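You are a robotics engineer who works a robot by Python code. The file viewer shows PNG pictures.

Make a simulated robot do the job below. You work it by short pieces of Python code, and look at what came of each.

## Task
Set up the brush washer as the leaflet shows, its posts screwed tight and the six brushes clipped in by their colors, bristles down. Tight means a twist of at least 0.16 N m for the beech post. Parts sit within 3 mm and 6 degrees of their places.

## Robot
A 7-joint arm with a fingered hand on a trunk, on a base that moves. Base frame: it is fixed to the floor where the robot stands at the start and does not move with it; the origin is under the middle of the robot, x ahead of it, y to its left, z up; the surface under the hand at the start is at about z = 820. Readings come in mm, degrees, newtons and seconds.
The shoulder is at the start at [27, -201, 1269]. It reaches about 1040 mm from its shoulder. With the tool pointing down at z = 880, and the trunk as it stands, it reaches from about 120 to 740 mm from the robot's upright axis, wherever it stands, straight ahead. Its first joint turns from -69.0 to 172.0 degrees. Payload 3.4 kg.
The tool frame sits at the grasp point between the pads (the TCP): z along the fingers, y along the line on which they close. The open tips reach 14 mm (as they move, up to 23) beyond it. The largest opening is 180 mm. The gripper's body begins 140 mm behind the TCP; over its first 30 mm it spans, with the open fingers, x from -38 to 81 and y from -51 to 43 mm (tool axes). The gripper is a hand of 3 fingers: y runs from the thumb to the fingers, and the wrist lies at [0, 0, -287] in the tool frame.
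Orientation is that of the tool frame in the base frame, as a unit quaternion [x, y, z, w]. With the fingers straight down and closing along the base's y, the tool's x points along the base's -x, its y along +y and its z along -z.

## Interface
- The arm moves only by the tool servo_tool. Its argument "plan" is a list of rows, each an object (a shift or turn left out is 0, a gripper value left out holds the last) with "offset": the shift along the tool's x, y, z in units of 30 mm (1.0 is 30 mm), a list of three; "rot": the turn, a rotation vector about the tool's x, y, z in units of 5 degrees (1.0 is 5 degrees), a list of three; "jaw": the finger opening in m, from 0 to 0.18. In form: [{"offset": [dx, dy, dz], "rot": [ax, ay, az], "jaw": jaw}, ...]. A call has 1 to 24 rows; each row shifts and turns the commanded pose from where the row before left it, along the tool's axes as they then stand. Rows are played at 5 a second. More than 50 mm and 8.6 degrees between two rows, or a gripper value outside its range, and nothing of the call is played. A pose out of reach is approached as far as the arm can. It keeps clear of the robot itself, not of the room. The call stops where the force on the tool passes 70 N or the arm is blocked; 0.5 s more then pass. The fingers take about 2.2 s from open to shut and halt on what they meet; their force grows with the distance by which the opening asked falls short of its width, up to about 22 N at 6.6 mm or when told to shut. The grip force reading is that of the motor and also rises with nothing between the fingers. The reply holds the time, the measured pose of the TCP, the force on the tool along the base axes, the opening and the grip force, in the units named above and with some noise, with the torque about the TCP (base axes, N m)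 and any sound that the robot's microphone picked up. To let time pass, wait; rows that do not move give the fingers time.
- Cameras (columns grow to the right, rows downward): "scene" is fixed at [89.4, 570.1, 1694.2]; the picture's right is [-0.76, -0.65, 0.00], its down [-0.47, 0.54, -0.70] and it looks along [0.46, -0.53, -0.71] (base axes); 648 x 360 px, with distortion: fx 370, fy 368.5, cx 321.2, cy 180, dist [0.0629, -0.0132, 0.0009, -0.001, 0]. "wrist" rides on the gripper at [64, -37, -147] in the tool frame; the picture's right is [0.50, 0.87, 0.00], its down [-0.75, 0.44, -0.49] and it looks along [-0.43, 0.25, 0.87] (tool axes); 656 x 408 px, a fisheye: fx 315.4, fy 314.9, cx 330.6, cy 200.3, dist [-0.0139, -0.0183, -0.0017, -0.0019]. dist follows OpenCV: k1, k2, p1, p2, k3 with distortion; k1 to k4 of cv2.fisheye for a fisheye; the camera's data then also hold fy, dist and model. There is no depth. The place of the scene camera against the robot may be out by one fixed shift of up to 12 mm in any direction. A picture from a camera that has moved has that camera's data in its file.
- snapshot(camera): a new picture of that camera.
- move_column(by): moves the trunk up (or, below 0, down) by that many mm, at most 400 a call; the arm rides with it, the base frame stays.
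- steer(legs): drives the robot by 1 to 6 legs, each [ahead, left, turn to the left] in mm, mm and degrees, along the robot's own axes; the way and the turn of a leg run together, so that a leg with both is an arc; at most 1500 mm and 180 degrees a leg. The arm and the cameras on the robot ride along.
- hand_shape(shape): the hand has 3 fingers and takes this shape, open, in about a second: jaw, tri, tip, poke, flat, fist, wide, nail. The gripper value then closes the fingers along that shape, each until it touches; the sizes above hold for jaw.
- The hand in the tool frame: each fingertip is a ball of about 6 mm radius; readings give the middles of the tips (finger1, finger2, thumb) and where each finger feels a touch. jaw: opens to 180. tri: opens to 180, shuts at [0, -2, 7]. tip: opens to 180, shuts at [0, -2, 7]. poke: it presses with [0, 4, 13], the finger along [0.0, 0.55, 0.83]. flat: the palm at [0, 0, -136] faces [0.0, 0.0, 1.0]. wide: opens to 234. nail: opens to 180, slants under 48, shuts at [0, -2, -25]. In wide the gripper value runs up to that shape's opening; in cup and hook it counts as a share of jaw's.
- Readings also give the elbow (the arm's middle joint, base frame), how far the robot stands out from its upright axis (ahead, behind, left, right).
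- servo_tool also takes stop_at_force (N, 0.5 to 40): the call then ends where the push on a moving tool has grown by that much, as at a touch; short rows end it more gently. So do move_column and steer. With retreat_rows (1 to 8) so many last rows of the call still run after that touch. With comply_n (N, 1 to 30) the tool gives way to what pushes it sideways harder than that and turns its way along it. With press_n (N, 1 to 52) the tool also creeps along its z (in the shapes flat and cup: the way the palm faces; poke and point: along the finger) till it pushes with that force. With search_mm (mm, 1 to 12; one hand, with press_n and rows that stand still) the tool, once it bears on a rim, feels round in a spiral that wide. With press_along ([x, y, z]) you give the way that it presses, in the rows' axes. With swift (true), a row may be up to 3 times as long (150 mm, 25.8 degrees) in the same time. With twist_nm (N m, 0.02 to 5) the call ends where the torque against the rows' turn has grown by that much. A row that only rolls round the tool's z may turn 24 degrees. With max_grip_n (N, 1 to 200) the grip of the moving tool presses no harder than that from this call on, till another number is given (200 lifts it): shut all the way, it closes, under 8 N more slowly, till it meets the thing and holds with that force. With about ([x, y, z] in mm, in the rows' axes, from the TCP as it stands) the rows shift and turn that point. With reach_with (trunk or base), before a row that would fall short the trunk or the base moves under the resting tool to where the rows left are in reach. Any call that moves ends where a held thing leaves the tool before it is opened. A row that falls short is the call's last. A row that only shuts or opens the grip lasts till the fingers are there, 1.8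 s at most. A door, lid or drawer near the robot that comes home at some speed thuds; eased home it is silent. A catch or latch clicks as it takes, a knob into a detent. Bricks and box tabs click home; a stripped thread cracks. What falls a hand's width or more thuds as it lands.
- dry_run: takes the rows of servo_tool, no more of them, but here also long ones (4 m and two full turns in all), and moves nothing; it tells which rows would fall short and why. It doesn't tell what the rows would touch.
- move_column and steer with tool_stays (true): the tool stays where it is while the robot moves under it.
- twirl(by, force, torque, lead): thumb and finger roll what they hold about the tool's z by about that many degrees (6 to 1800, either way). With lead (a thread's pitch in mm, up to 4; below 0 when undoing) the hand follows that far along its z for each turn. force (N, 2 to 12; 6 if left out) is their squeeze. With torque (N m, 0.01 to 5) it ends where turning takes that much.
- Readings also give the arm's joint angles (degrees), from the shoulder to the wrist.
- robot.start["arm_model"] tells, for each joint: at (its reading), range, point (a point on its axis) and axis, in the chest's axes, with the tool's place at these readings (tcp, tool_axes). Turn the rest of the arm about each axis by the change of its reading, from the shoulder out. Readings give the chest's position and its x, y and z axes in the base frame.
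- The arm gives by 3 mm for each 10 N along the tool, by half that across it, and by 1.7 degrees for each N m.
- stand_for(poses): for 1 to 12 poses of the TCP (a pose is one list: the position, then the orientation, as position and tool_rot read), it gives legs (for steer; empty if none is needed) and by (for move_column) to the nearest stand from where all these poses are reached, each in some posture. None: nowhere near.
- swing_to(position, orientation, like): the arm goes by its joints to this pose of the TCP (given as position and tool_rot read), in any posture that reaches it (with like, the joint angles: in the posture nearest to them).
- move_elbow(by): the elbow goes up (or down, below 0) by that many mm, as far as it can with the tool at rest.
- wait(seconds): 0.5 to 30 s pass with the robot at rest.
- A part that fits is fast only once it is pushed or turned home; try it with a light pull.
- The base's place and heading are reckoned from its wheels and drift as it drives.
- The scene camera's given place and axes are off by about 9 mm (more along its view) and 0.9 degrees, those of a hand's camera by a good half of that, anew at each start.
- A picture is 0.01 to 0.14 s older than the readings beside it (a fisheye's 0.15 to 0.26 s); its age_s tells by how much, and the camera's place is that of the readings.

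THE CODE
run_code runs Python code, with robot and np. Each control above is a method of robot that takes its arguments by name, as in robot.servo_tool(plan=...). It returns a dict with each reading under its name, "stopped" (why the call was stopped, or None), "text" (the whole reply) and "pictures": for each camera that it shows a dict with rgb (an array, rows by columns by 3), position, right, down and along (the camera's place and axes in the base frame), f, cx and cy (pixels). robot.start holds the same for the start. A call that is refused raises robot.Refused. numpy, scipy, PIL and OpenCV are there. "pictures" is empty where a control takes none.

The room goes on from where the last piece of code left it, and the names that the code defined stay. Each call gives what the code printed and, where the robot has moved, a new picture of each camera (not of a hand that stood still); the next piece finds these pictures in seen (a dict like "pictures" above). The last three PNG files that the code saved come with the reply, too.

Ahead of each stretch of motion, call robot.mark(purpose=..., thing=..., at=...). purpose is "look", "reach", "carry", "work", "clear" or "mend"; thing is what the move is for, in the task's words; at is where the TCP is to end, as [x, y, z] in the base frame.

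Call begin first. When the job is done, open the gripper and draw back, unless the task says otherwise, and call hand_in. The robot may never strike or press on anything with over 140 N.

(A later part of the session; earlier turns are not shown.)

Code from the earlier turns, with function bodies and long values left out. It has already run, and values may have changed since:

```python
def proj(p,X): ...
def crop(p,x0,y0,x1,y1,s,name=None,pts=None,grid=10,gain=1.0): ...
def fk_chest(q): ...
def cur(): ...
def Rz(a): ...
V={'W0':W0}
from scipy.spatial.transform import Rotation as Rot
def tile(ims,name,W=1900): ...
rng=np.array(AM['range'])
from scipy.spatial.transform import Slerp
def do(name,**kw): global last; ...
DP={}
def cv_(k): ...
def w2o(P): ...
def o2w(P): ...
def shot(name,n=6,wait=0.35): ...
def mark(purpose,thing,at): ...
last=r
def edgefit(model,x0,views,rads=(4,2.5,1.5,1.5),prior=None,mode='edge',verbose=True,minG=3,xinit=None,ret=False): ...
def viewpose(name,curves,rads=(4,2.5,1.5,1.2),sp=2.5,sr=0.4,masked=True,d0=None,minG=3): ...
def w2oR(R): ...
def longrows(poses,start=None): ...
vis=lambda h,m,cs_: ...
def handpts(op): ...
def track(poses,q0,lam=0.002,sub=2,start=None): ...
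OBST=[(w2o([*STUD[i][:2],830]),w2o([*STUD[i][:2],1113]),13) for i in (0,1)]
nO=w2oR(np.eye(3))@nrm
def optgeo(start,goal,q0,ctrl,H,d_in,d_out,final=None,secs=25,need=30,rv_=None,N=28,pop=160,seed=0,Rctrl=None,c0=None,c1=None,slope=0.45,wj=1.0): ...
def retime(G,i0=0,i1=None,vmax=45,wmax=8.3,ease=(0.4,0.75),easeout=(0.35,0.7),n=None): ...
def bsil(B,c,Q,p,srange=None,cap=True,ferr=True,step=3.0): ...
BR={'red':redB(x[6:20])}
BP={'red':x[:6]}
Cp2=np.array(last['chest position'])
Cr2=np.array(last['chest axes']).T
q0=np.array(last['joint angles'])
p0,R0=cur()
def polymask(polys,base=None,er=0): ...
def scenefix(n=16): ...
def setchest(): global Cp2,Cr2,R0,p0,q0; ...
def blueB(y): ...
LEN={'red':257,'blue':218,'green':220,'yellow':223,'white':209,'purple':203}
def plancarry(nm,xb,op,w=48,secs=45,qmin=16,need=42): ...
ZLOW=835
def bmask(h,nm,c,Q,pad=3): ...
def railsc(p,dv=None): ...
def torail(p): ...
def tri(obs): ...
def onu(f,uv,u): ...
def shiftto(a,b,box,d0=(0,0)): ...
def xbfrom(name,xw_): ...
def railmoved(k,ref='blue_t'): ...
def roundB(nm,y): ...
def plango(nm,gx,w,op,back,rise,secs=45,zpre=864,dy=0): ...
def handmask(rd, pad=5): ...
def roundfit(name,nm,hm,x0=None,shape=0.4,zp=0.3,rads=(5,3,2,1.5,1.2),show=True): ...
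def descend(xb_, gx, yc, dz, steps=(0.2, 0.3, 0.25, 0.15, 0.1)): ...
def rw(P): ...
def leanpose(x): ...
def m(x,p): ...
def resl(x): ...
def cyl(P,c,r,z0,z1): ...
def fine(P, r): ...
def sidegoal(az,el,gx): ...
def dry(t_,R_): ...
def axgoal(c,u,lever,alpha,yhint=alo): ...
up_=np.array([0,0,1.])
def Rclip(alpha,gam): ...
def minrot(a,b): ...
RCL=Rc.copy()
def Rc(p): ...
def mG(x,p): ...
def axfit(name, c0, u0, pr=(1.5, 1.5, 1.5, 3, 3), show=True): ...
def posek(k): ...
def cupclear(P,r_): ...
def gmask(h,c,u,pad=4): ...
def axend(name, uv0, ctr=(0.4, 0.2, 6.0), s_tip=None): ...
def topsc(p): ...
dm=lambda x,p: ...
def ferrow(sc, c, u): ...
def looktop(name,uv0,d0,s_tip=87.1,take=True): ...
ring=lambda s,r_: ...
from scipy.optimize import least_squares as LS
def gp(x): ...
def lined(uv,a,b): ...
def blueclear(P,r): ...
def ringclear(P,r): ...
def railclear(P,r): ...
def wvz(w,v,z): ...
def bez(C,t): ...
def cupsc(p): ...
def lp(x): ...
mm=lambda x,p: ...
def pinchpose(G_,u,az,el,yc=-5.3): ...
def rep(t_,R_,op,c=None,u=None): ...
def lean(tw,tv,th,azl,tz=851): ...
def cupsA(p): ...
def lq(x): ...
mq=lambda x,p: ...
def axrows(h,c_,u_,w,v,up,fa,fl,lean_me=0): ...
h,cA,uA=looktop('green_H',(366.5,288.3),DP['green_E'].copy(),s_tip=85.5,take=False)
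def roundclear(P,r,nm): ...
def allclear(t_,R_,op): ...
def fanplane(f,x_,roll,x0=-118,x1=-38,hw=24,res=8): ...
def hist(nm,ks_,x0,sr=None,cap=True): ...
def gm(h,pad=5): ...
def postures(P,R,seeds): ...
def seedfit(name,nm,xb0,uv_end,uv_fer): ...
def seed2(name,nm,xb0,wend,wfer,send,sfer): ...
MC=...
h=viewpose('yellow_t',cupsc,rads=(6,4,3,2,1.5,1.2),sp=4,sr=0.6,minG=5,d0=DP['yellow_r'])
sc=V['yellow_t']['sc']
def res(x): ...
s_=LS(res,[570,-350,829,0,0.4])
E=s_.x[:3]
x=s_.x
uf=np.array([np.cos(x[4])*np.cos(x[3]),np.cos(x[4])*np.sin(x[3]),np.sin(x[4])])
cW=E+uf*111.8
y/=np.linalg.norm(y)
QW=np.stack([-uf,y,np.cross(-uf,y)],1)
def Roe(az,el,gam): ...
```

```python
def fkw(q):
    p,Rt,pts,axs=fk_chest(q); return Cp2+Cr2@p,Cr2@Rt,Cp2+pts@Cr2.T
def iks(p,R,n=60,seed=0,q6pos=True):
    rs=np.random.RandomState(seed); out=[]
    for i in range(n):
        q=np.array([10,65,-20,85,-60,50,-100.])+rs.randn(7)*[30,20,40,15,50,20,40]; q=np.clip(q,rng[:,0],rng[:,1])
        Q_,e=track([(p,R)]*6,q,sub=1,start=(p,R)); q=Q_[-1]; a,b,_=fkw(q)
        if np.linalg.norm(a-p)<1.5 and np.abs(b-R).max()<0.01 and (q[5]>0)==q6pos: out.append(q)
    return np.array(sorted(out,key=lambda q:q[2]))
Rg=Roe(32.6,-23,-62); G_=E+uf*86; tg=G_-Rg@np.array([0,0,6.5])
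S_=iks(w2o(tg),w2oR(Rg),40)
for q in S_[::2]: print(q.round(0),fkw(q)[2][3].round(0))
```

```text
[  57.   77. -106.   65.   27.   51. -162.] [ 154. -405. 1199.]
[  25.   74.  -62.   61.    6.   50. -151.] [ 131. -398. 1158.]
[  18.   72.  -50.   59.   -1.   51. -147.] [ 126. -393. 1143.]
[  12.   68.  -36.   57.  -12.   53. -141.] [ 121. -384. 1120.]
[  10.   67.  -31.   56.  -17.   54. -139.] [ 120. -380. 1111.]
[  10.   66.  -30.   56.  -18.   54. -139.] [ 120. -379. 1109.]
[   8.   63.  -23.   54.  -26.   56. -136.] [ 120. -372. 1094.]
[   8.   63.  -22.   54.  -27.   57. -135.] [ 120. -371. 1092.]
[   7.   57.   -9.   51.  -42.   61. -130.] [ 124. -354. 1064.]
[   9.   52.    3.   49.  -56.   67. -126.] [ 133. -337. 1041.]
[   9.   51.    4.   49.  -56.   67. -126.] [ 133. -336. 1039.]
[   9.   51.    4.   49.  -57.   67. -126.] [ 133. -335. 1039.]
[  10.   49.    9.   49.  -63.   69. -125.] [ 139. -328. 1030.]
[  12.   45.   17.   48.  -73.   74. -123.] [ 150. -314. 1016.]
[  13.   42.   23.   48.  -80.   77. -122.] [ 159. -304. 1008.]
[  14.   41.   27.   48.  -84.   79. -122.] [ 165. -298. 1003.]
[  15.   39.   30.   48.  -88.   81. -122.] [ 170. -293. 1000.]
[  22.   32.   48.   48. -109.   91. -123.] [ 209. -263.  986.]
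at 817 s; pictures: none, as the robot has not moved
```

```python
def ydist(P,r,E,uf,nm='yellow'):
    s=np.clip((P-E)@uf,3,LEN[nm]); rr=np.interp(s,np.r_[BR[nm]['s'],185,LEN[nm]],np.r_[BR[nm]['b'],7,BR[nm].get('tipw',5)]); return np.linalg.norm(P-E-s[:,None]*uf,axis=1)-rr-r
Rg=Roe(32.6,-22,-68); G_=E+uf*86; tg=G_-Rg@np.array([0,0,6.5]); H=handpts(36)
for d in (0,5,10,15,20,30,38):
    t_=tg-Rg[:,1]*d; P=t_+H[:,:3]@Rg.T; print(d,'brush',ydist(P,H[:,3],E,uf).min().round(1),'lowest',(P[:,2]-H[:,3]).min().round(1),'wrist',(t_-Rg[:,2]*287).round(0))
tp=tg-Rg[:,1]*38
qg=iks(w2o(tp),w2oR(Rg),25); qg=qg[np.argmin(np.abs(qg[:,2]+15))]; print(qg.round(0))
JL=[fkw(q0+(qg-q0)*s) for s in np.linspace(0,1,11)]
for p,R,_ in JL: print(rw(o2w(p)),R[:,2].round(2),np.degrees(Rot.from_matrix(R@R0.T).as_rotvec()).round(0))
print(len(OBST),[(np.round(a),np.round(b),r) for a,b,r in OBST][-4:])
```

```text
0 brush 4.2 lowest 835.3 wrist [ 407. -562.  981.]
5 brush 7.3 lowest 839.6 wrist [ 407. -559.  985.]
10 brush 7.5 lowest 843.8 wrist [ 407. -557.  990.]
15 brush 7.2 lowest 848.1 wrist [ 408. -554.  994.]
20 brush 6.7 lowest 852.4 wrist [ 408. -552.  998.]
30 brush 6.9 lowest 861.0 wrist [ 409. -547. 1007.]
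38 brush 8.1 lowest 867.9 wrist [ 410. -543. 1014.]
[   3.   67.  -19.   63.  -23.   52. -127.]
[  99.1    3.4 1029.2] [ 0.97 -0.02  0.23] [-0. -0. -0.]
[ 85.5 -36.2 986.8] [ 0.99 -0.1   0.06] [ 4.  9. -4.]
[ 81.8 -67.6 944.7] [ 0.98 -0.15 -0.11] [ 9. 18. -7.]
[ 85.9 -89.5 906.1] [ 0.95 -0.15 -0.26] [15. 27. -8.]
[  95.2 -101.8  873.9] [ 0.91 -0.11 -0.4 ] [21. 35. -8.]
[ 107.5 -105.3  850.6] [ 0.87 -0.04 -0.5 ] [27. 41. -6.]
[ 120.5 -101.9  838. ] [ 0.83  0.05 -0.56] [34. 46. -2.]
[132.7 -94.1 837.4] [ 0.8   0.17 -0.58] [41. 50.  3.]
[143.4 -84.9 849. ] [ 0.78  0.29 -0.55] [47. 51.  9.]
[152.7 -77.3 872.4] [ 0.78  0.4  -0.48] [54. 51. 16.]
[161.5 -73.9 906.4] [ 0.78  0.5  -0.37] [59. 49. 23.]
8 [(array([ 791., -230., 1062.]), array([ 791., -230.,  967.]), 8), (array([ 794., -194., 1062.]), array([ 794., -194.,  967.]), 8), (array([ 786., -277., 1207.]), array([ 786., -277.,  989.]), 12), (array([ 781., -328., 1207.]), array([ 781., -328.,  987.]), 10)]
at 817 s; pictures: none, as the robot has not moved
```

```python
OBST.append((w2o(E),w2o(E+uf*215),7))
Pg,Rgo=w2o(tp),w2oR(Rg); H=handpts(30)[::2]
ctrl=[w2o(wvz(*k)) for k in ((120,-30,1010),(135,-55,990),(150,-70,970),(160,-72,950))]
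G=optgeo((p0,R0),(Pg,Rgo),q0,ctrl,H,-nO*10+[0,0,-5],-Rgo[:,1]*25,final=lambda q:np.maximum(0,30-q[:,5])*30,secs=50,need=35,slope=0.5,Rctrl=[(8,20,-8),(22,42,-10),(38,55,0),(52,54,14)])
OBST.pop()
ps=retime(G,vmax=30,wmax=7.0,ease=(0.4,0.75),easeout=(0.3,0.6,0.85)); Q_,e=track(ps,q0); print(len(ps),e)
for (p,R),q in zip(ps,Q_[1:]): print(rw(o2w(p)),R[:,2].round(2),q.round(0))
rows=longrows(ps,(p0,R0)); print(robot.dry_run(plan=rows)['text'][:300])
```

```text
gens 78 cost 290
len 167 turn 83; clear [47. 47. 46. 44. 42. 40. 39. 37. 36. 36. 35. 35. 36. 36. 36. 37. 35. 39.
 40. 39. 39. 37. 35. 32. 23. 16.  9.  6.] arm 65.0 
  end [[3.0, 57.0, -0.0, 59.0, -47.0, 60.0, -117.0], [3.0, 58.0, -2.0, 59.0, -45.0, 59.0, -118.0]] maxstep 4.0 margin 48.0 min|q6| 0.0 err 0.006 elbow [ 108. -353. 1061.]
15 0.001400741742132023
[  97.3   -2.7 1022. ] [ 0.98 -0.02  0.19] [  -0.   65.  -20.   88. -110.  -31.  -95.]
[  94.1   -3.5 1019.3] [ 0.99 -0.02  0.11] [  -1.   66.  -19.   90. -106.  -26.  -95.]
[  90.8   -4.3 1016. ] [ 1.   -0.02  0.02] [  -2.   69.  -17.   92. -100.  -20.  -95.]
[  88.7   -5.1 1012.8] [ 1.   -0.   -0.08] [ -3.  70. -15.  93. -94. -13. -96.]
[  87.6   -5.8 1009.7] [ 0.98  0.02 -0.17] [ -3.  72. -14.  94. -86.  -7. -98.]
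[  87.7   -6.8 1007.3] [ 0.97  0.04 -0.26] [ -1.  75. -17.  94. -79.  -2. -98.]
[  89.7   -8.5 1005.6] [ 0.94  0.09 -0.32] [ -2.  74. -11.  93. -75.   6. -97.]
[  95.8  -12.3 1002.4] [ 0.92  0.15 -0.37] [  -4.   71.   -6.   91.  -69.   16. -102.]
[106.1 -19.  994.5] [ 0.89  0.22 -0.4 ] [  -5.   68.   -2.   88.  -63.   24. -106.]
[118.6 -27.8 981.7] [ 0.86  0.29 -0.42] [  -5.   66.    1.   84.  -58.   32. -109.]
[131.7 -38.4 965.2] [ 0.83  0.36 -0.42] [  -4.   64.    1.   79.  -53.   40. -112.]
[144.4 -50.3 945.8] [ 0.81  0.43 -0.41] [  -3.   62.    0.   73.  -49.   47. -114.]
[154.1 -61.3 927.4] [ 0.79  0.47 -0.39] [  -0.   60.   -1.   67.  -46.   53. -116.]
[159.7 -69.6 913.5] [ 0.78  0.49 -0.38] [   2.   59.   -2.   62.  -44.   57. -117.]
[161.4 -73.9 906.2] [ 0.78  0.5  -0.37] [   3.   58.   -3.   60.  -44.   59. -118.]
every row is in reach
fingertips at the last pose, as now bent (base frame): [[642.0, -399.0, 904.0], [636.0, -392.0, 900.0], [640.0, -390.0, 912.0]]
at 817 s; pictures: scene, wrist
```

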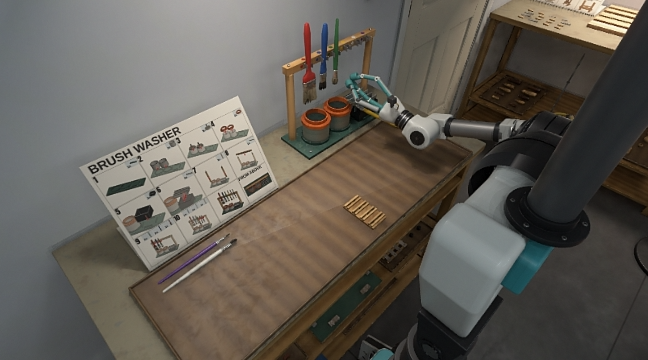

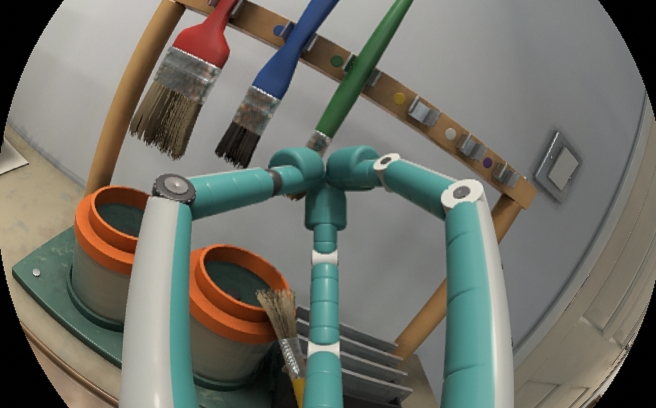

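```python
i1=int(np.argmax(np.linalg.norm(G[0]-Pg,axis=1)<17))+1
ps=retime(G,i1=i1,vmax=30,wmax=7.0,ease=(0.4,0.75),easeout=(0.3,0.6,0.85)); rows=longrows(ps,(p0,R0))
for i,o in zip((1,2,3,4,5),(14,20,26,31,34)): rows[i]['jaw']=o/1000
mark('mend','yellow brush',ps[-1][0])
r=do('servo_tool',plan=rows,max_grip_n=5)
h=shot('yellow_u',10,wait=0.4); sc=V['yellow_u']['sc']=scenefix()
tile([crop(h,60,0,600,408,2.2,grid=20,gain=1.3,pts=np.vstack([proj(h,np.vstack(bsil(BR['yellow'],cW,QW,h,srange=(6,150),step=5)))]+[proj(h,c) for c in cupsc(h)])),crop(sc,320,80,430,160,10.5,gain=1.5)],'a.png')
```

```text
t 820.5 stopped: None | pos [639.0, -387.9, 921.5] z [ 0.787  0.479 -0.388] y [-0.089 -0.534 -0.841] F [-0.4, -0.4, 0.3] T [0.0, 0.0, -0.01] open 32.4 gf 0.0
   q [-1.9, 61.3, -2.0, 67.4, -42.5, 52.4, -116.6] tips [[20.2, 12.1, 7.7], [-19.7, 11.7, 8.1], [-0.1, -23.2, 7.8]]
    {"joints allow a turn about the tool's z of": [320.0, -60.0]}
scene shift [ 0.48 -1.44]
at 821 s; pictures: scene, wrist, a.png
```

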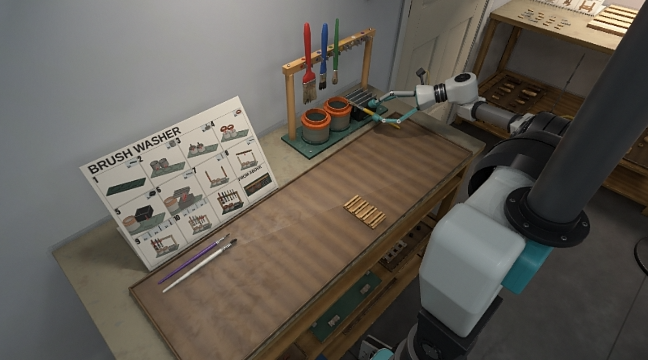

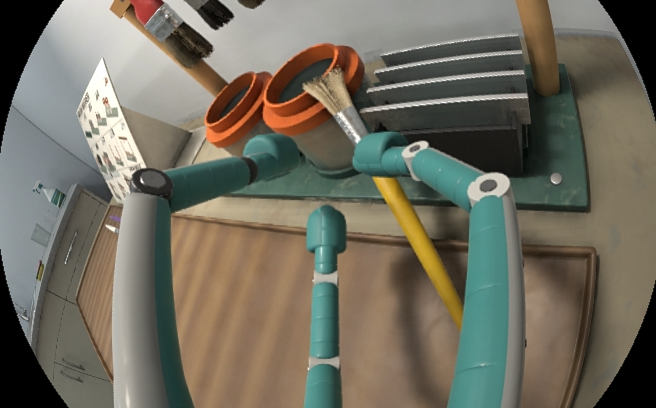

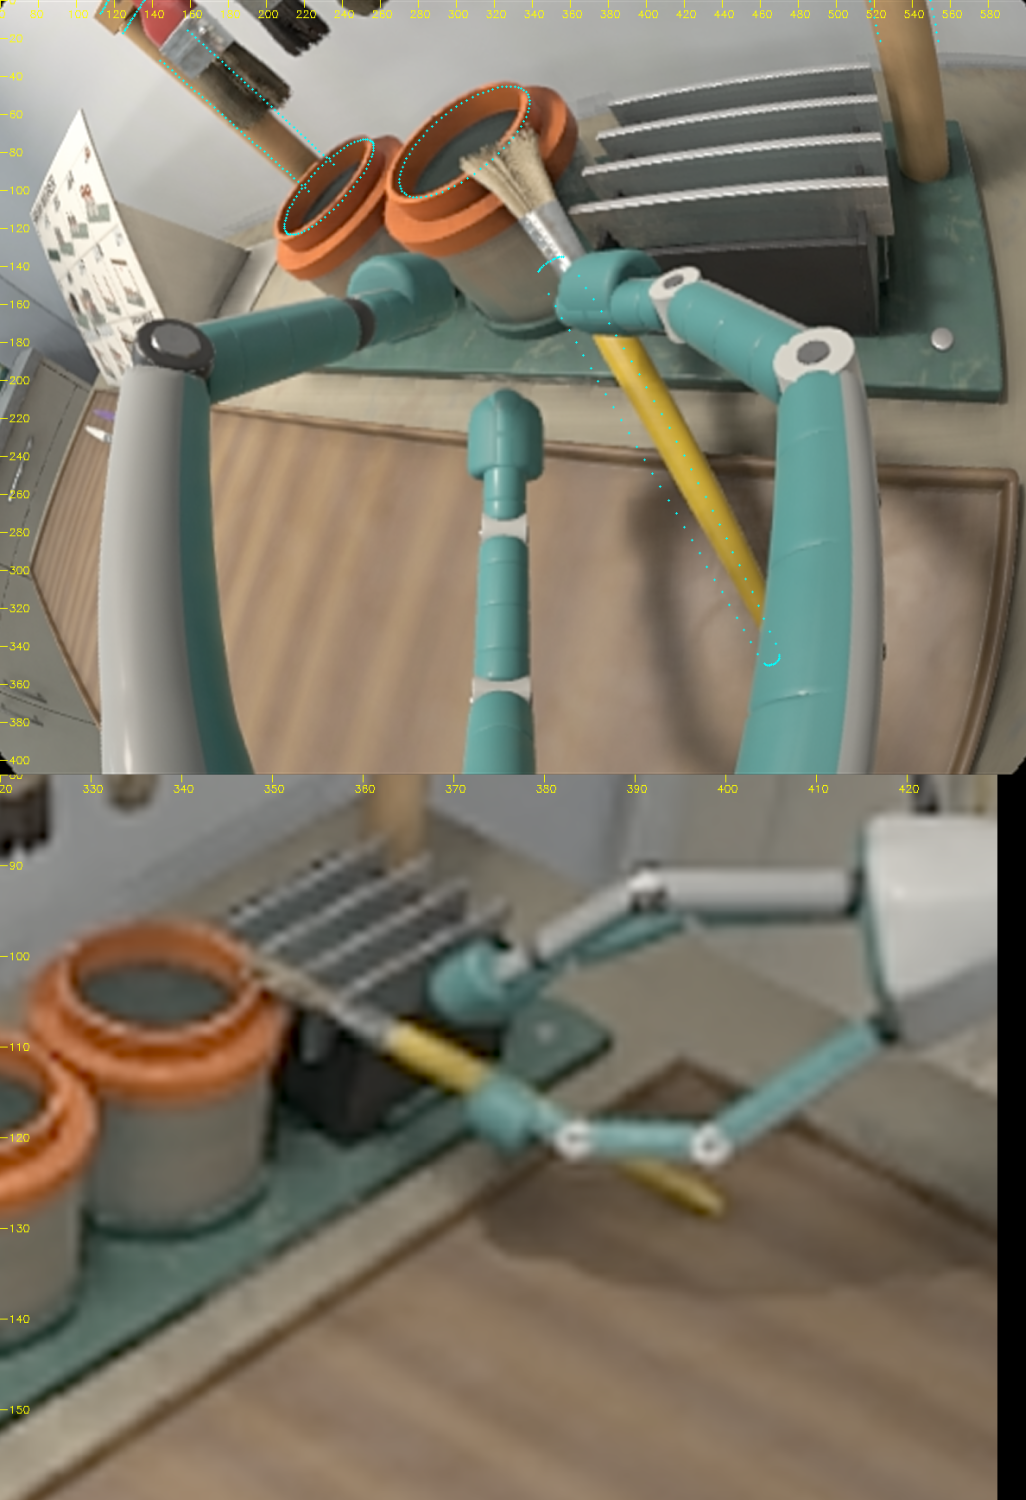

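```python
MO=[[(238,150),(255,130),(295,135),(302,160),(262,182),(176,214),(178,310),(196,408),(108,408),(108,290),(128,170),(160,163),(236,158)],[(349,160),(358,133),(400,128),(430,140),(480,170),(512,175),(528,260),(526,408),(444,408),(462,290),(466,212),(415,180),(360,180)],[(302,215),(324,200),(349,215),(349,255),(340,262),(346,408),(302,408),(310,262),(302,255)]]
V['yellow_u']['mask']=polymask(MO+[[(298,85),(340,62),(375,135),(350,140)],[(120,0),(215,0),(215,65),(185,65)]])
h=viewpose('yellow_u',cupsc,rads=(7,5,3,2,1.5,1.2),sp=4,sr=0.6,minG=5); h['mask']=polymask(MO)
ht=cv_('yellow_t'); ht['mask']=polymask(MC); sc['mask']=np.ones((360,648),np.float32); sc['mask'][108:125,370:388]=0
def EQ(x):
    u=np.array([np.cos(np.radians(x[4]))*np.cos(np.radians(x[3])),np.cos(np.radians(x[4]))*np.sin(np.radians(x[3])),np.sin(np.radians(x[4]))]); y=np.cross(up_,-u); y/=np.linalg.norm(y); return np.array(x[:3]),u,np.stack([-u,y,np.cross(-u,y)],1)
def res(x):
    E,u,_=EQ(x)
    def dl(p,uv): a=proj(p,E+np.outer(np.arange(0,222,.5),u)); i=np.linalg.norm(a-uv,axis=1).argmin(); i=min(i,len(a)-2); t=a[i+1]-a[i]; t/=np.linalg.norm(t); d=uv-a[i]; return d[0]*t[1]-d[1]*t[0]
    return np.r_[(proj(ht,np.array([E+u*153.9,E+u*222]))-[(299.5,379),(275.5,290)]).ravel()*[1,1,.5,.5],(proj(sc,np.array([E+u*1,E+u*153.9]))-[(399.5,127.8),(362.9,108.6)]).ravel()*1.5,dl(h,np.array((388,185))),dl(h,np.array((455,305))),dl(h,np.array((343,111))),(x[2]-831.3)]
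s_=LS(res,np.r_[E,32.6,26.8]); print(s_.x.round(1),s_.fun.round(1))
def m(x,p):
    E,u,Q=EQ(x); return bsil(BR['yellow'],E+u*111.8,Q,p,srange=(8,150),cap=p is sc,step=2)
xe=edgefit(m,s_.x,[h,ht,sc],rads=(3,2,1.5,1.2),prior=[2,2,1,1,1],minG=5)
E,uf,QW=EQ(xe); cW=E+uf*111.8; t,R=h['T']; print([rw(E+uf*s) for s in (0,86,154,185,222)],'in tool',(R.T@(E+uf*86-t)).round(1),(R.T@uf).round(3))
tile([crop(h,260,40,500,360,3.6,grid=20,gain=1.3,pts=np.vstack([proj(h,np.vstack(m(xe,h)))[::2],proj(h,np.array([E+uf*185,E+uf*222]))]+[proj(h,c) for c in cupsc(h)])),crop(sc,335,90,415,140,10.5,gain=1.5,pts=proj(sc,np.vstack(m(xe,sc)))[::3])],'a.png')
```

```text
yellow_u pose corr [ 1.55 -2.01 -2.42 -0.16  0.17 -0.06]
[ 575.6 -462.7  831.    32.5   24.5] [ 1.4  0.4 -0.2  2.1 -3.1 -2.5 -2.5 -0.4 -0.1 -0.6 -0.5 -0.3]
[ 571.16 -465.02  830.03   32.07   24.78] n 171 med 0.23
[array([ 217.6, -145.6,  830. ]), array([155.9, -97.8, 866.1]), array([107. , -60. , 894.6]), array([ 84.8, -42.8, 907.6]), array([ 58.2, -22.2, 923.1])] in tool [-1.3 62.1  4.3] [ 0.291 -0.68   0.673]
at 821 s; pictures: a.png
```

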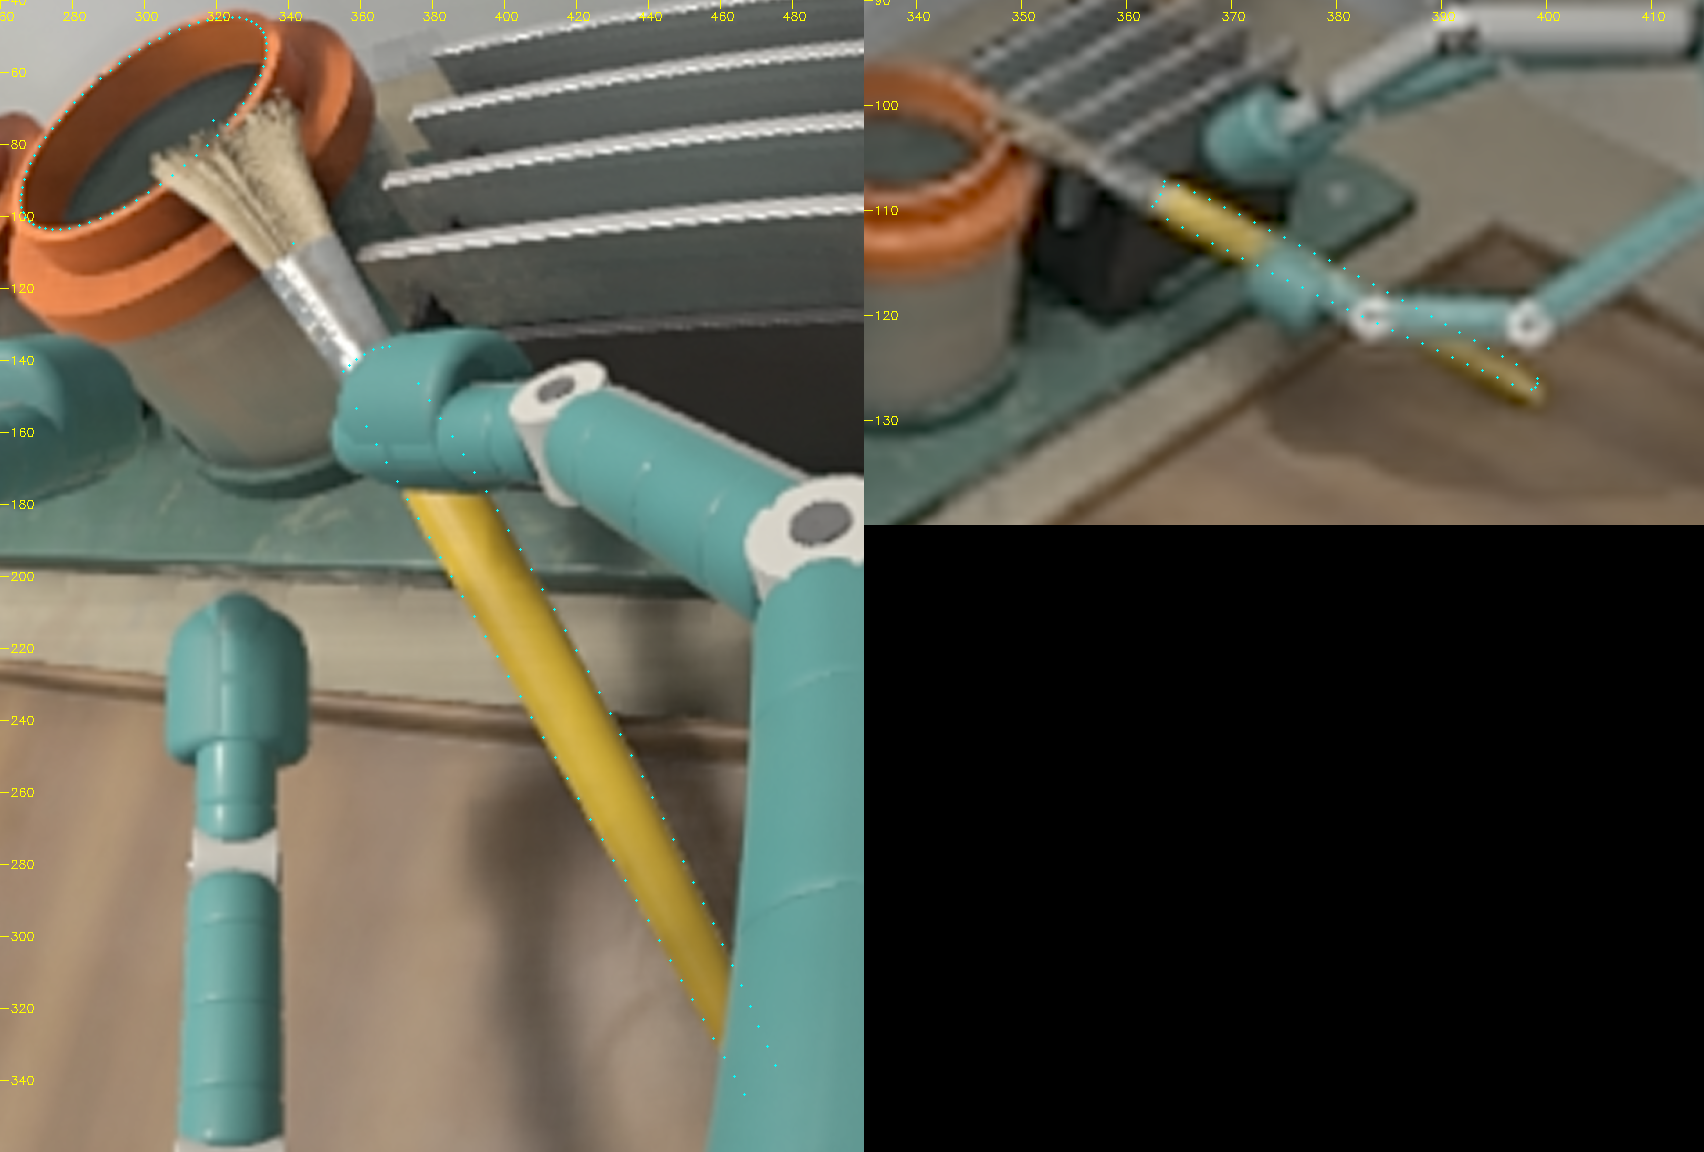

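```python
def tri2(obs):
    return LS(lambda P:np.concatenate([proj(p,P[None])[0]-uv for p,uv in obs]),E+uf*215)
a=tri2([(h,(302.5,83.5)),(ht,(257,292.5))]); b=tri2([(h,(339,67.5)),(ht,(295,291.5))]); d=a.x-b.x; print(rw(a.x),rw(b.x),a.fun.round(1),b.fun.round(1),'width',np.linalg.norm(d).round(1),'in brush axes',(d@QW).round(1),'QW y',QW[:,1].round(2))
def tripod(u,S):
    T3=np.array([[np.cos(a),np.sin(a),0] for a in np.radians([30,150,270])])
    s=LS(lambda x:np.linalg.norm(np.cross(T3*x[2]-[x[0],x[1],0],u),axis=1)-S,[0,0,S]); c=np.r_[s.x[:2],0]; N=T3*s.x[2]-c; N-=np.outer(N@u,u); N/=np.linalg.norm(N,axis=1)[:,None]
    return s.x.round(1),[np.degrees(np.arccos(N[i]@N[(i+1)%3])).round(0) for i in range(3)]
for el,gam in ((-22,-68),(-24,-68),(-24,-64),(-24,-72)):
    Rg=Roe(32.1,el,gam); x,an=tripod(Rg.T@uf,10.75); tg=E+uf*86-Rg@np.r_[x[:2],6.5]; H=handpts(32); P=tg+H[:,:3]@Rg.T; H2=handpts(12); P2=tg+H2[:,:3]@Rg.T
    print(el,gam,x,an,'lowest',(P[:,2]-H[:,3]).min().round(1),(P2[:,2]-H2[:,3]).min().round(1),'brush',ydist(P,H[:,3],E,uf).min().round(1),ydist(P2,H2[:,3],E,uf)[:23*3].reshape(3,23)[:,:7].round(1).tolist())
```

```text
[ 61.3  -4.5 920.9] [ 45.2 -33.2 921. ] [-0.2 -0.7 -0.3  0.6] [-1.8 -6.2 -2.7  6. ] width 32.9 in brush axes [ -4.3 -32.6  -2.1] QW y [ 0.53 -0.85  0.  ]
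-22 -68 [ 0.9  1.9 12.4] [np.float64(147.0), np.float64(87.0), np.float64(126.0)] lowest 833.1 838.4 brush 5.0 [[-0.4, 2.3, 5.3, 8.6, -1.7, 12.6, 18.9], [-1.3, -0.7, 0.2, 1.3, -1.2, 5.3, 8.0], [-2.3, 2.2, 6.8, 11.5, -1.9, 15.5, 24.1]]
-24 -68 [ 0.9  2.1 12.5] [np.float64(150.0), np.float64(84.0), np.float64(126.0)] lowest 834.0 841.2 brush 4.5 [[-0.5, 2.3, 5.3, 8.6, -1.7, 12.6, 19.1], [-1.5, -0.9, -0.0, 1.2, -1.3, 5.2, 8.0], [-2.6, 1.9, 6.6, 11.2, -2.1, 15.2, 24.0]]
-24 -64 [ 1.2  1.5 12.5] [np.float64(144.0), np.float64(84.0), np.float64(132.0)] lowest 831.9 838.4 brush 4.8 [[-0.5, 2.3, 5.5, 8.9, -1.8, 12.9, 19.5], [-1.7, -1.4, -0.8, 0.1, -1.2, 4.1, 6.4], [-2.5, 1.9, 6.5, 11.1, -2.1, 15.1, 23.8]]
-24 -72 [ 0.6  2.7 12.4] [np.float64(154.0), np.float64(86.0), np.float64(120.0)] lowest 836.2 843.0 brush 4.3 [[-0.5, 2.2, 5.1, 8.3, -1.7, 12.3, 18.6], [-1.4, -0.5, 0.7, 2.1, -1.4, 6.1, 9.4], [-2.7, 1.9, 6.6, 11.4, -2.1, 15.4, 24.2]]
at 821 s; pictures: none, as the robot has not moved
```

```python
Rg=Roe(32.1,-24,-67); x,an=tripod(Rg.T@uf,10.75); cg=np.r_[x[:2],6.5]; tg=E+uf*86-Rg@cg; t,R=h['T']; rv=Rot.from_matrix(Rg@R.T).as_rotvec(); d=tg-t; da=Rg[:,1]*(d@Rg[:,1]); print(np.degrees(rv).round(1),(Rg.T@d).round(1))
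fa=np.cumsum([.1,.2,.24,.2,.14,.08,.04]); fl=np.cumsum([.3,.4,.3,0,0,0,0]); ps=[(t+da*a+(d-da)*b,Rot.from_rotvec(rv*b).as_matrix()@R) for a,b in zip(fa,fl)]
H=handpts(33); print([ydist(t_+H[:,:3]@R_.T,H[:,3],E,uf).min().round(1) for t_,R_ in ps])
rows=longrows(ps,(t,R)); rows[5]['jaw']=0.028
mark('mend','yellow brush',w2o(tg))
r=do('servo_tool',plan=rows,stop_at_force=2.0)
h=shot('yellow_v',10,wait=0.4); sc=V['yellow_v']['sc']=scenefix()
V['yellow_v']['mask']=polymask(MO+bmask(h,'yellow',cW,QW,pad=6))
h=viewpose('yellow_v',cupsc,rads=(5,3,2,1.5,1.2),sp=4,sr=0.6,minG=5,d0=DP['yellow_u']); t,R=h['T']; print('in tool',(R.T@(E+uf*86-t)).round(1),'goal',cg,(R.T@uf).round(3))
tile([crop(h,200,0,500,408,3,grid=20,gain=1.3,pts=np.vstack([proj(h,np.vstack(m(xe,h)))[::2],proj(h,np.array([E+uf*185,E+uf*222]))]+[proj(h,c) for c in cupsc(h)])),crop(sc,335,90,415,140,10.5,gain=1.5,pts=proj(sc,np.vstack(m(xe,sc)))[::3])],'a.png')
```

```text
[0.4 1.5 0.4] [-1.3 60.  -1.5]
[np.float64(13.9), np.float64(8.5), np.float64(4.7), np.float64(4.5), np.float64(6.0), np.float64(6.7), np.float64(5.0)]
t 823.5 stopped: None | pos [632.2, -420.3, 870.3] z [ 0.772  0.491 -0.404] y [-0.103 -0.53  -0.841] F [0.4, 1.0, -0.8] T [0.0, -0.01, 0.03] open 26.7 gf 0.0
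   q [6.2, 57.9, -7.8, 53.3, -42.5, 60.1, -123.5] tips [[17.2, 9.7, 6.8], [-17.2, 9.7, 7.5], [0.6, -19.5, 7.4]]
    {"joints allow a turn about the tool's z of": [320.0, -50.0]}
scene shift [ 0.5  -1.47]
yellow_v pose corr [-1.66 -2.8   0.14 -0.3   0.06 -0.21]
in tool [0.4 2.2 8.8] goal [1.  2.  6.5] [ 0.296 -0.692  0.659]
at 823 s; pictures: scene, wrist, a.png
```

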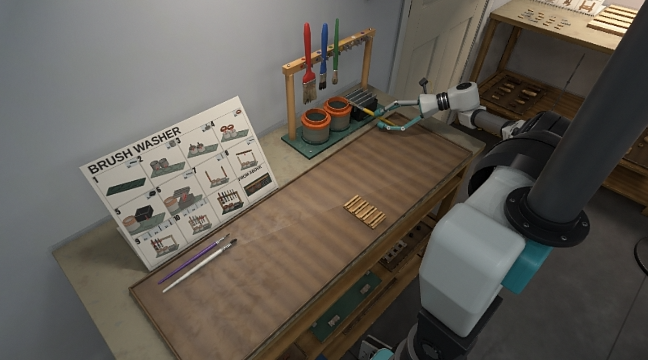

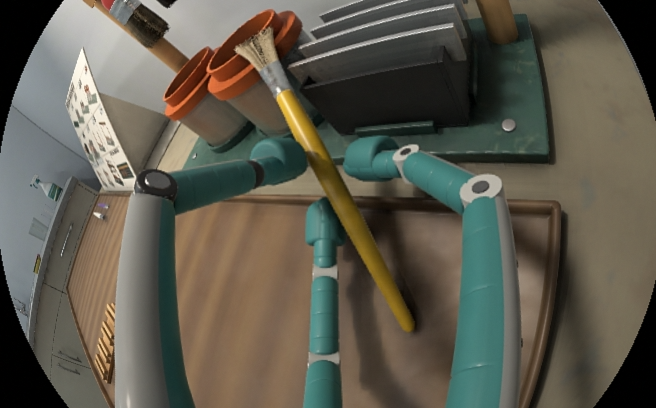

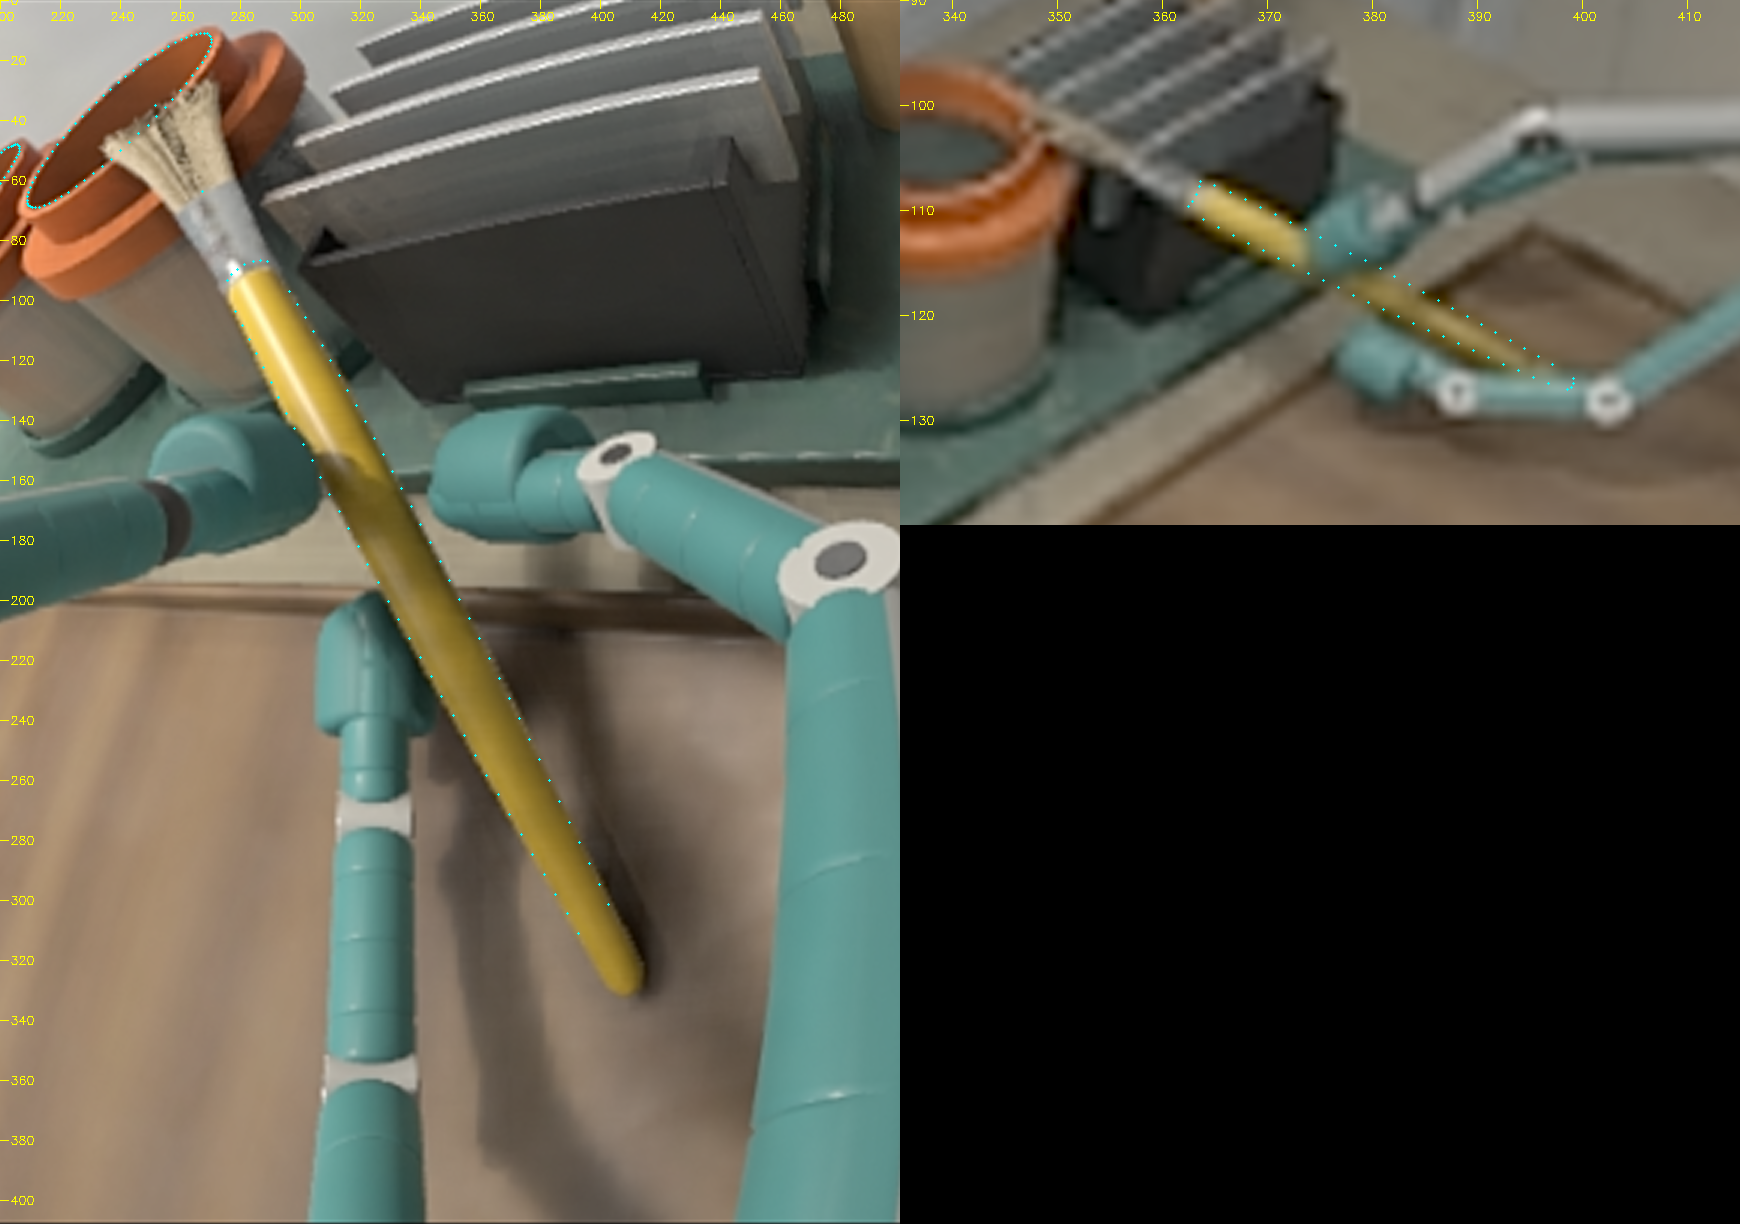

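```python
hu=cv_('yellow_u'); hu['mask']=polymask(MO); h['mask']=polymask([])
def m(x,p):
    E,u,Q=EQ(x); return bsil(BR['yellow'],E+u*111.8,Q,p,srange=(6,150),cap=p is h,step=2)
xe2=edgefit(m,xe,[h,hu,ht],rads=(6,4,3,2,1.5,1.2),prior=[2,2,1,1,1],minG=5); E,uf,QW=EQ(xe2); cW=E+uf*111.8
t,R=h['T']; uT=R.T@uf; ET=R.T@(E-t); s_=(7.2-ET[2])/uT[2]; print('crossing s',s_.round(1),(ET+uT*s_).round(1),'want',tripod(uT,10.75))
xo=edgefit(m,xe2,[h],rads=(2,1.5,1.2),prior=[3,3,3,2,2],minG=5); E2,u2,_=EQ(xo); uT2=R.T@u2; ET2=R.T@(E2-t); s2=(7.2-ET2[2])/uT2[2]; print('one view: s',s2.round(1),(ET2+uT2*s2).round(1))
crop(h,240,20,440,350,4,'a.png',grid=20,gain=1.3,pts=proj(h,np.vstack(m(xe2,h))))
```

```text
[ 569.01 -466.6   830.04   32.11   24.61] n 239 med 0.23
crossing s 87.0 [0.4 2.7 7.2] want (array([ 1. ,  2. , 12.5]), [np.float64(148.0), np.float64(84.0), np.float64(128.0)])
[ 566.8  -468.63  830.21   31.98   25.29] n 156 med 0.27
one view: s 92.4 [ 2.5 -0.5  7.2]
at 823 s; pictures: a.png
```

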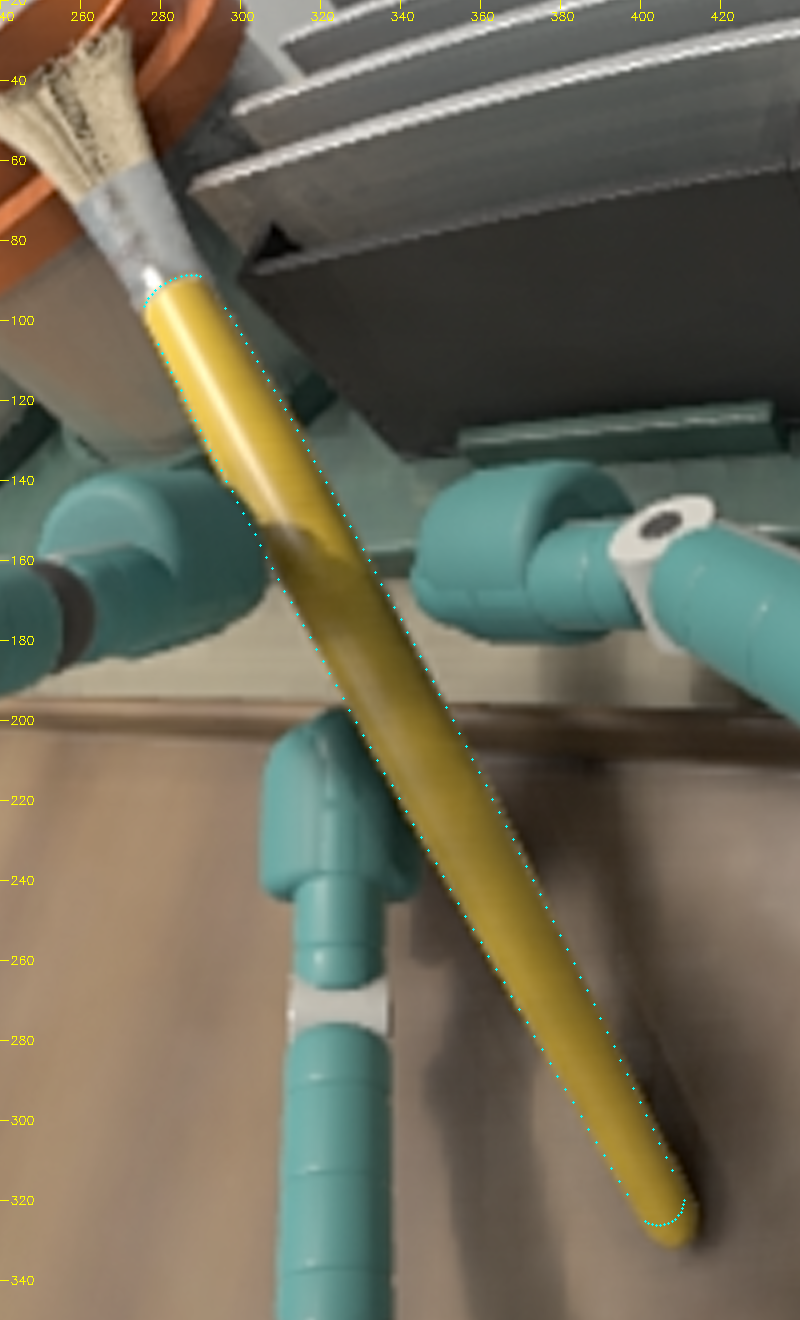

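```python
mark('mend','yellow brush',cur()[0])
d=-uT*2.5
r=do('servo_tool',plan=[{'offset':(d/30).tolist(),'jaw':0.018},{'jaw':0.007},{},{}],max_grip_n=4)
h=shot('yellow_w',10,wait=0.4); DP['yellow_w']=DP['yellow_v']; h=cv_('yellow_w')
tile([crop(h,220,0,460,350,3.6,grid=20,gain=1.3,pts=proj(h,np.vstack(m(xe2,h)))[::2])],'a.png')
```

```text
t 824.6 stopped: None | pos [630.2, -421.7, 869.9] z [ 0.772  0.49  -0.404] y [-0.105 -0.53  -0.842] F [-1.0, 1.5, 1.2] T [0.02, -0.04, 0.03] open 11.0 gf 3.1
   q [6.0, 57.9, -7.7, 53.1, -42.4, 60.2, -123.7] tips [[12.2, 6.8, 8.8], [-9.4, 5.0, 6.1], [-0.5, -11.1, 7.2]]
    {'mean force': [-0.03, 0.29, 0.93], 'touch': [[9.7, 5.7, 6.9], [-3.7, 5.2, 3.4], [2.3, -8.0, 10.5]], "joints allow a turn about the tool's z of": [320.0, -50.0]}
at 825 s; pictures: scene, wrist, a.png
```

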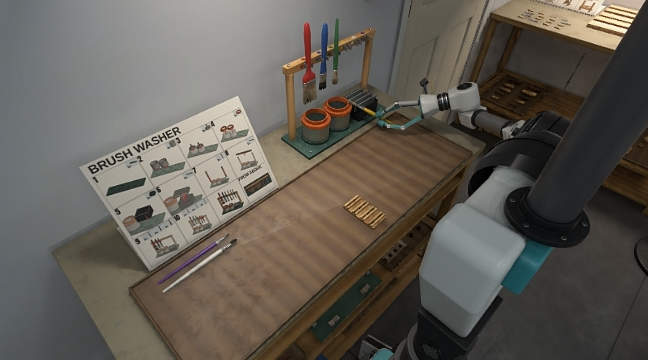

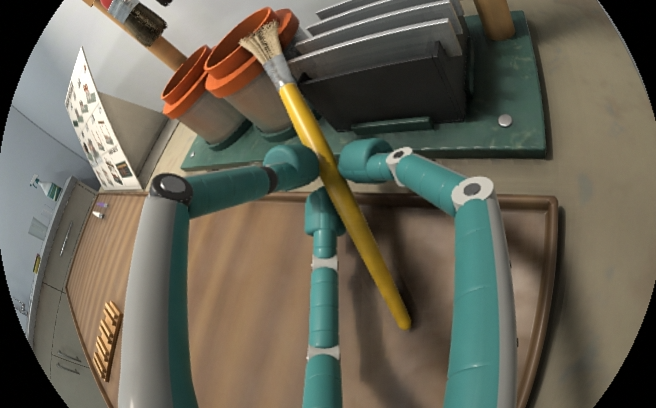

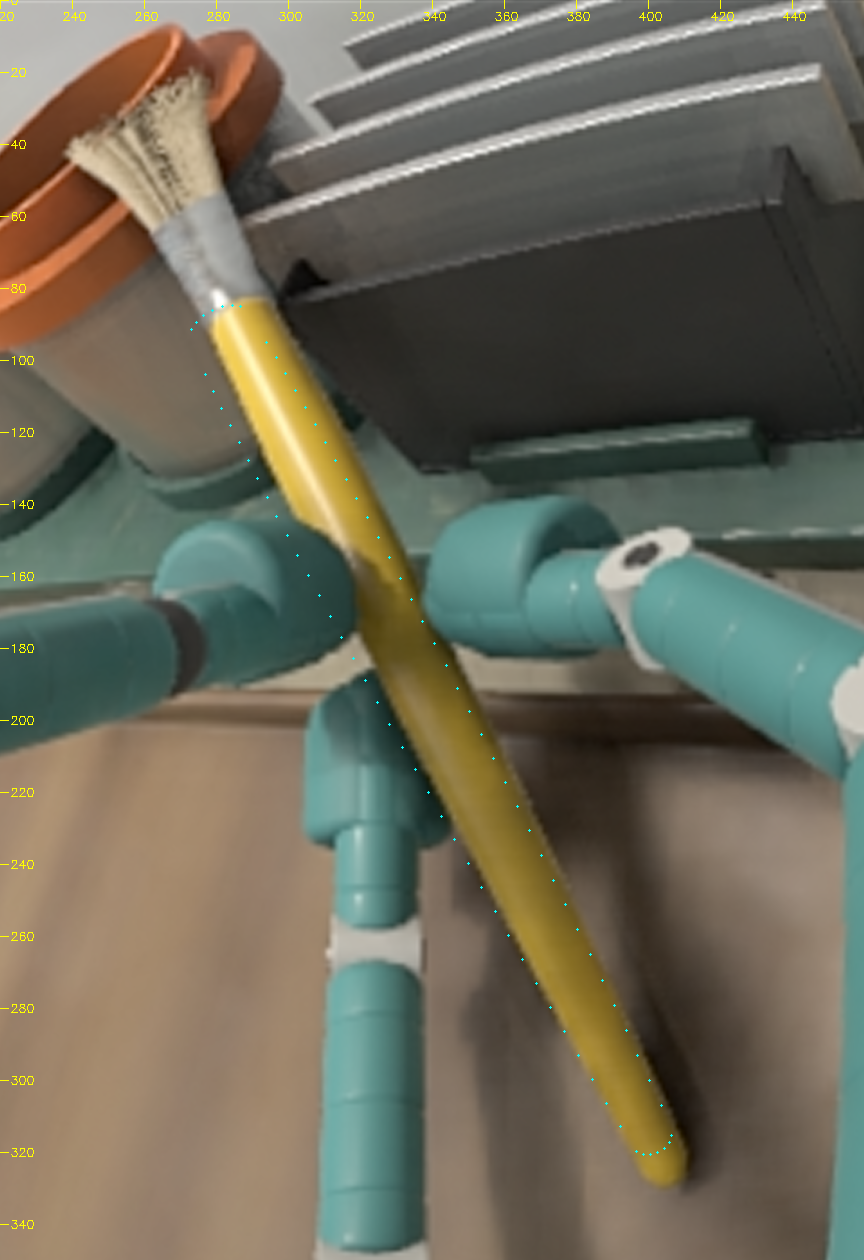

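```python
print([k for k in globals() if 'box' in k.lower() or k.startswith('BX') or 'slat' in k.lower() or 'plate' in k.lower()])
hv=cv_('yellow_v')
tile([crop(hu,350,30,560,200,4.5,grid=10,gain=1.9),crop(hv,280,0,490,150,4.5,grid=10,gain=1.9)],'a.png')
```

```text
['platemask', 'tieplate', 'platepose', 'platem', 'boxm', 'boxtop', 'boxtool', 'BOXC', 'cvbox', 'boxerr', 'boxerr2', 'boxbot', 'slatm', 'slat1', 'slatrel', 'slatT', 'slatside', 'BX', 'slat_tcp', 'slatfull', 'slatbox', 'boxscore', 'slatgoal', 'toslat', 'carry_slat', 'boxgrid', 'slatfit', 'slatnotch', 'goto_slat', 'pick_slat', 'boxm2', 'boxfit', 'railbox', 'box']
at 825 s; pictures: a.png
```

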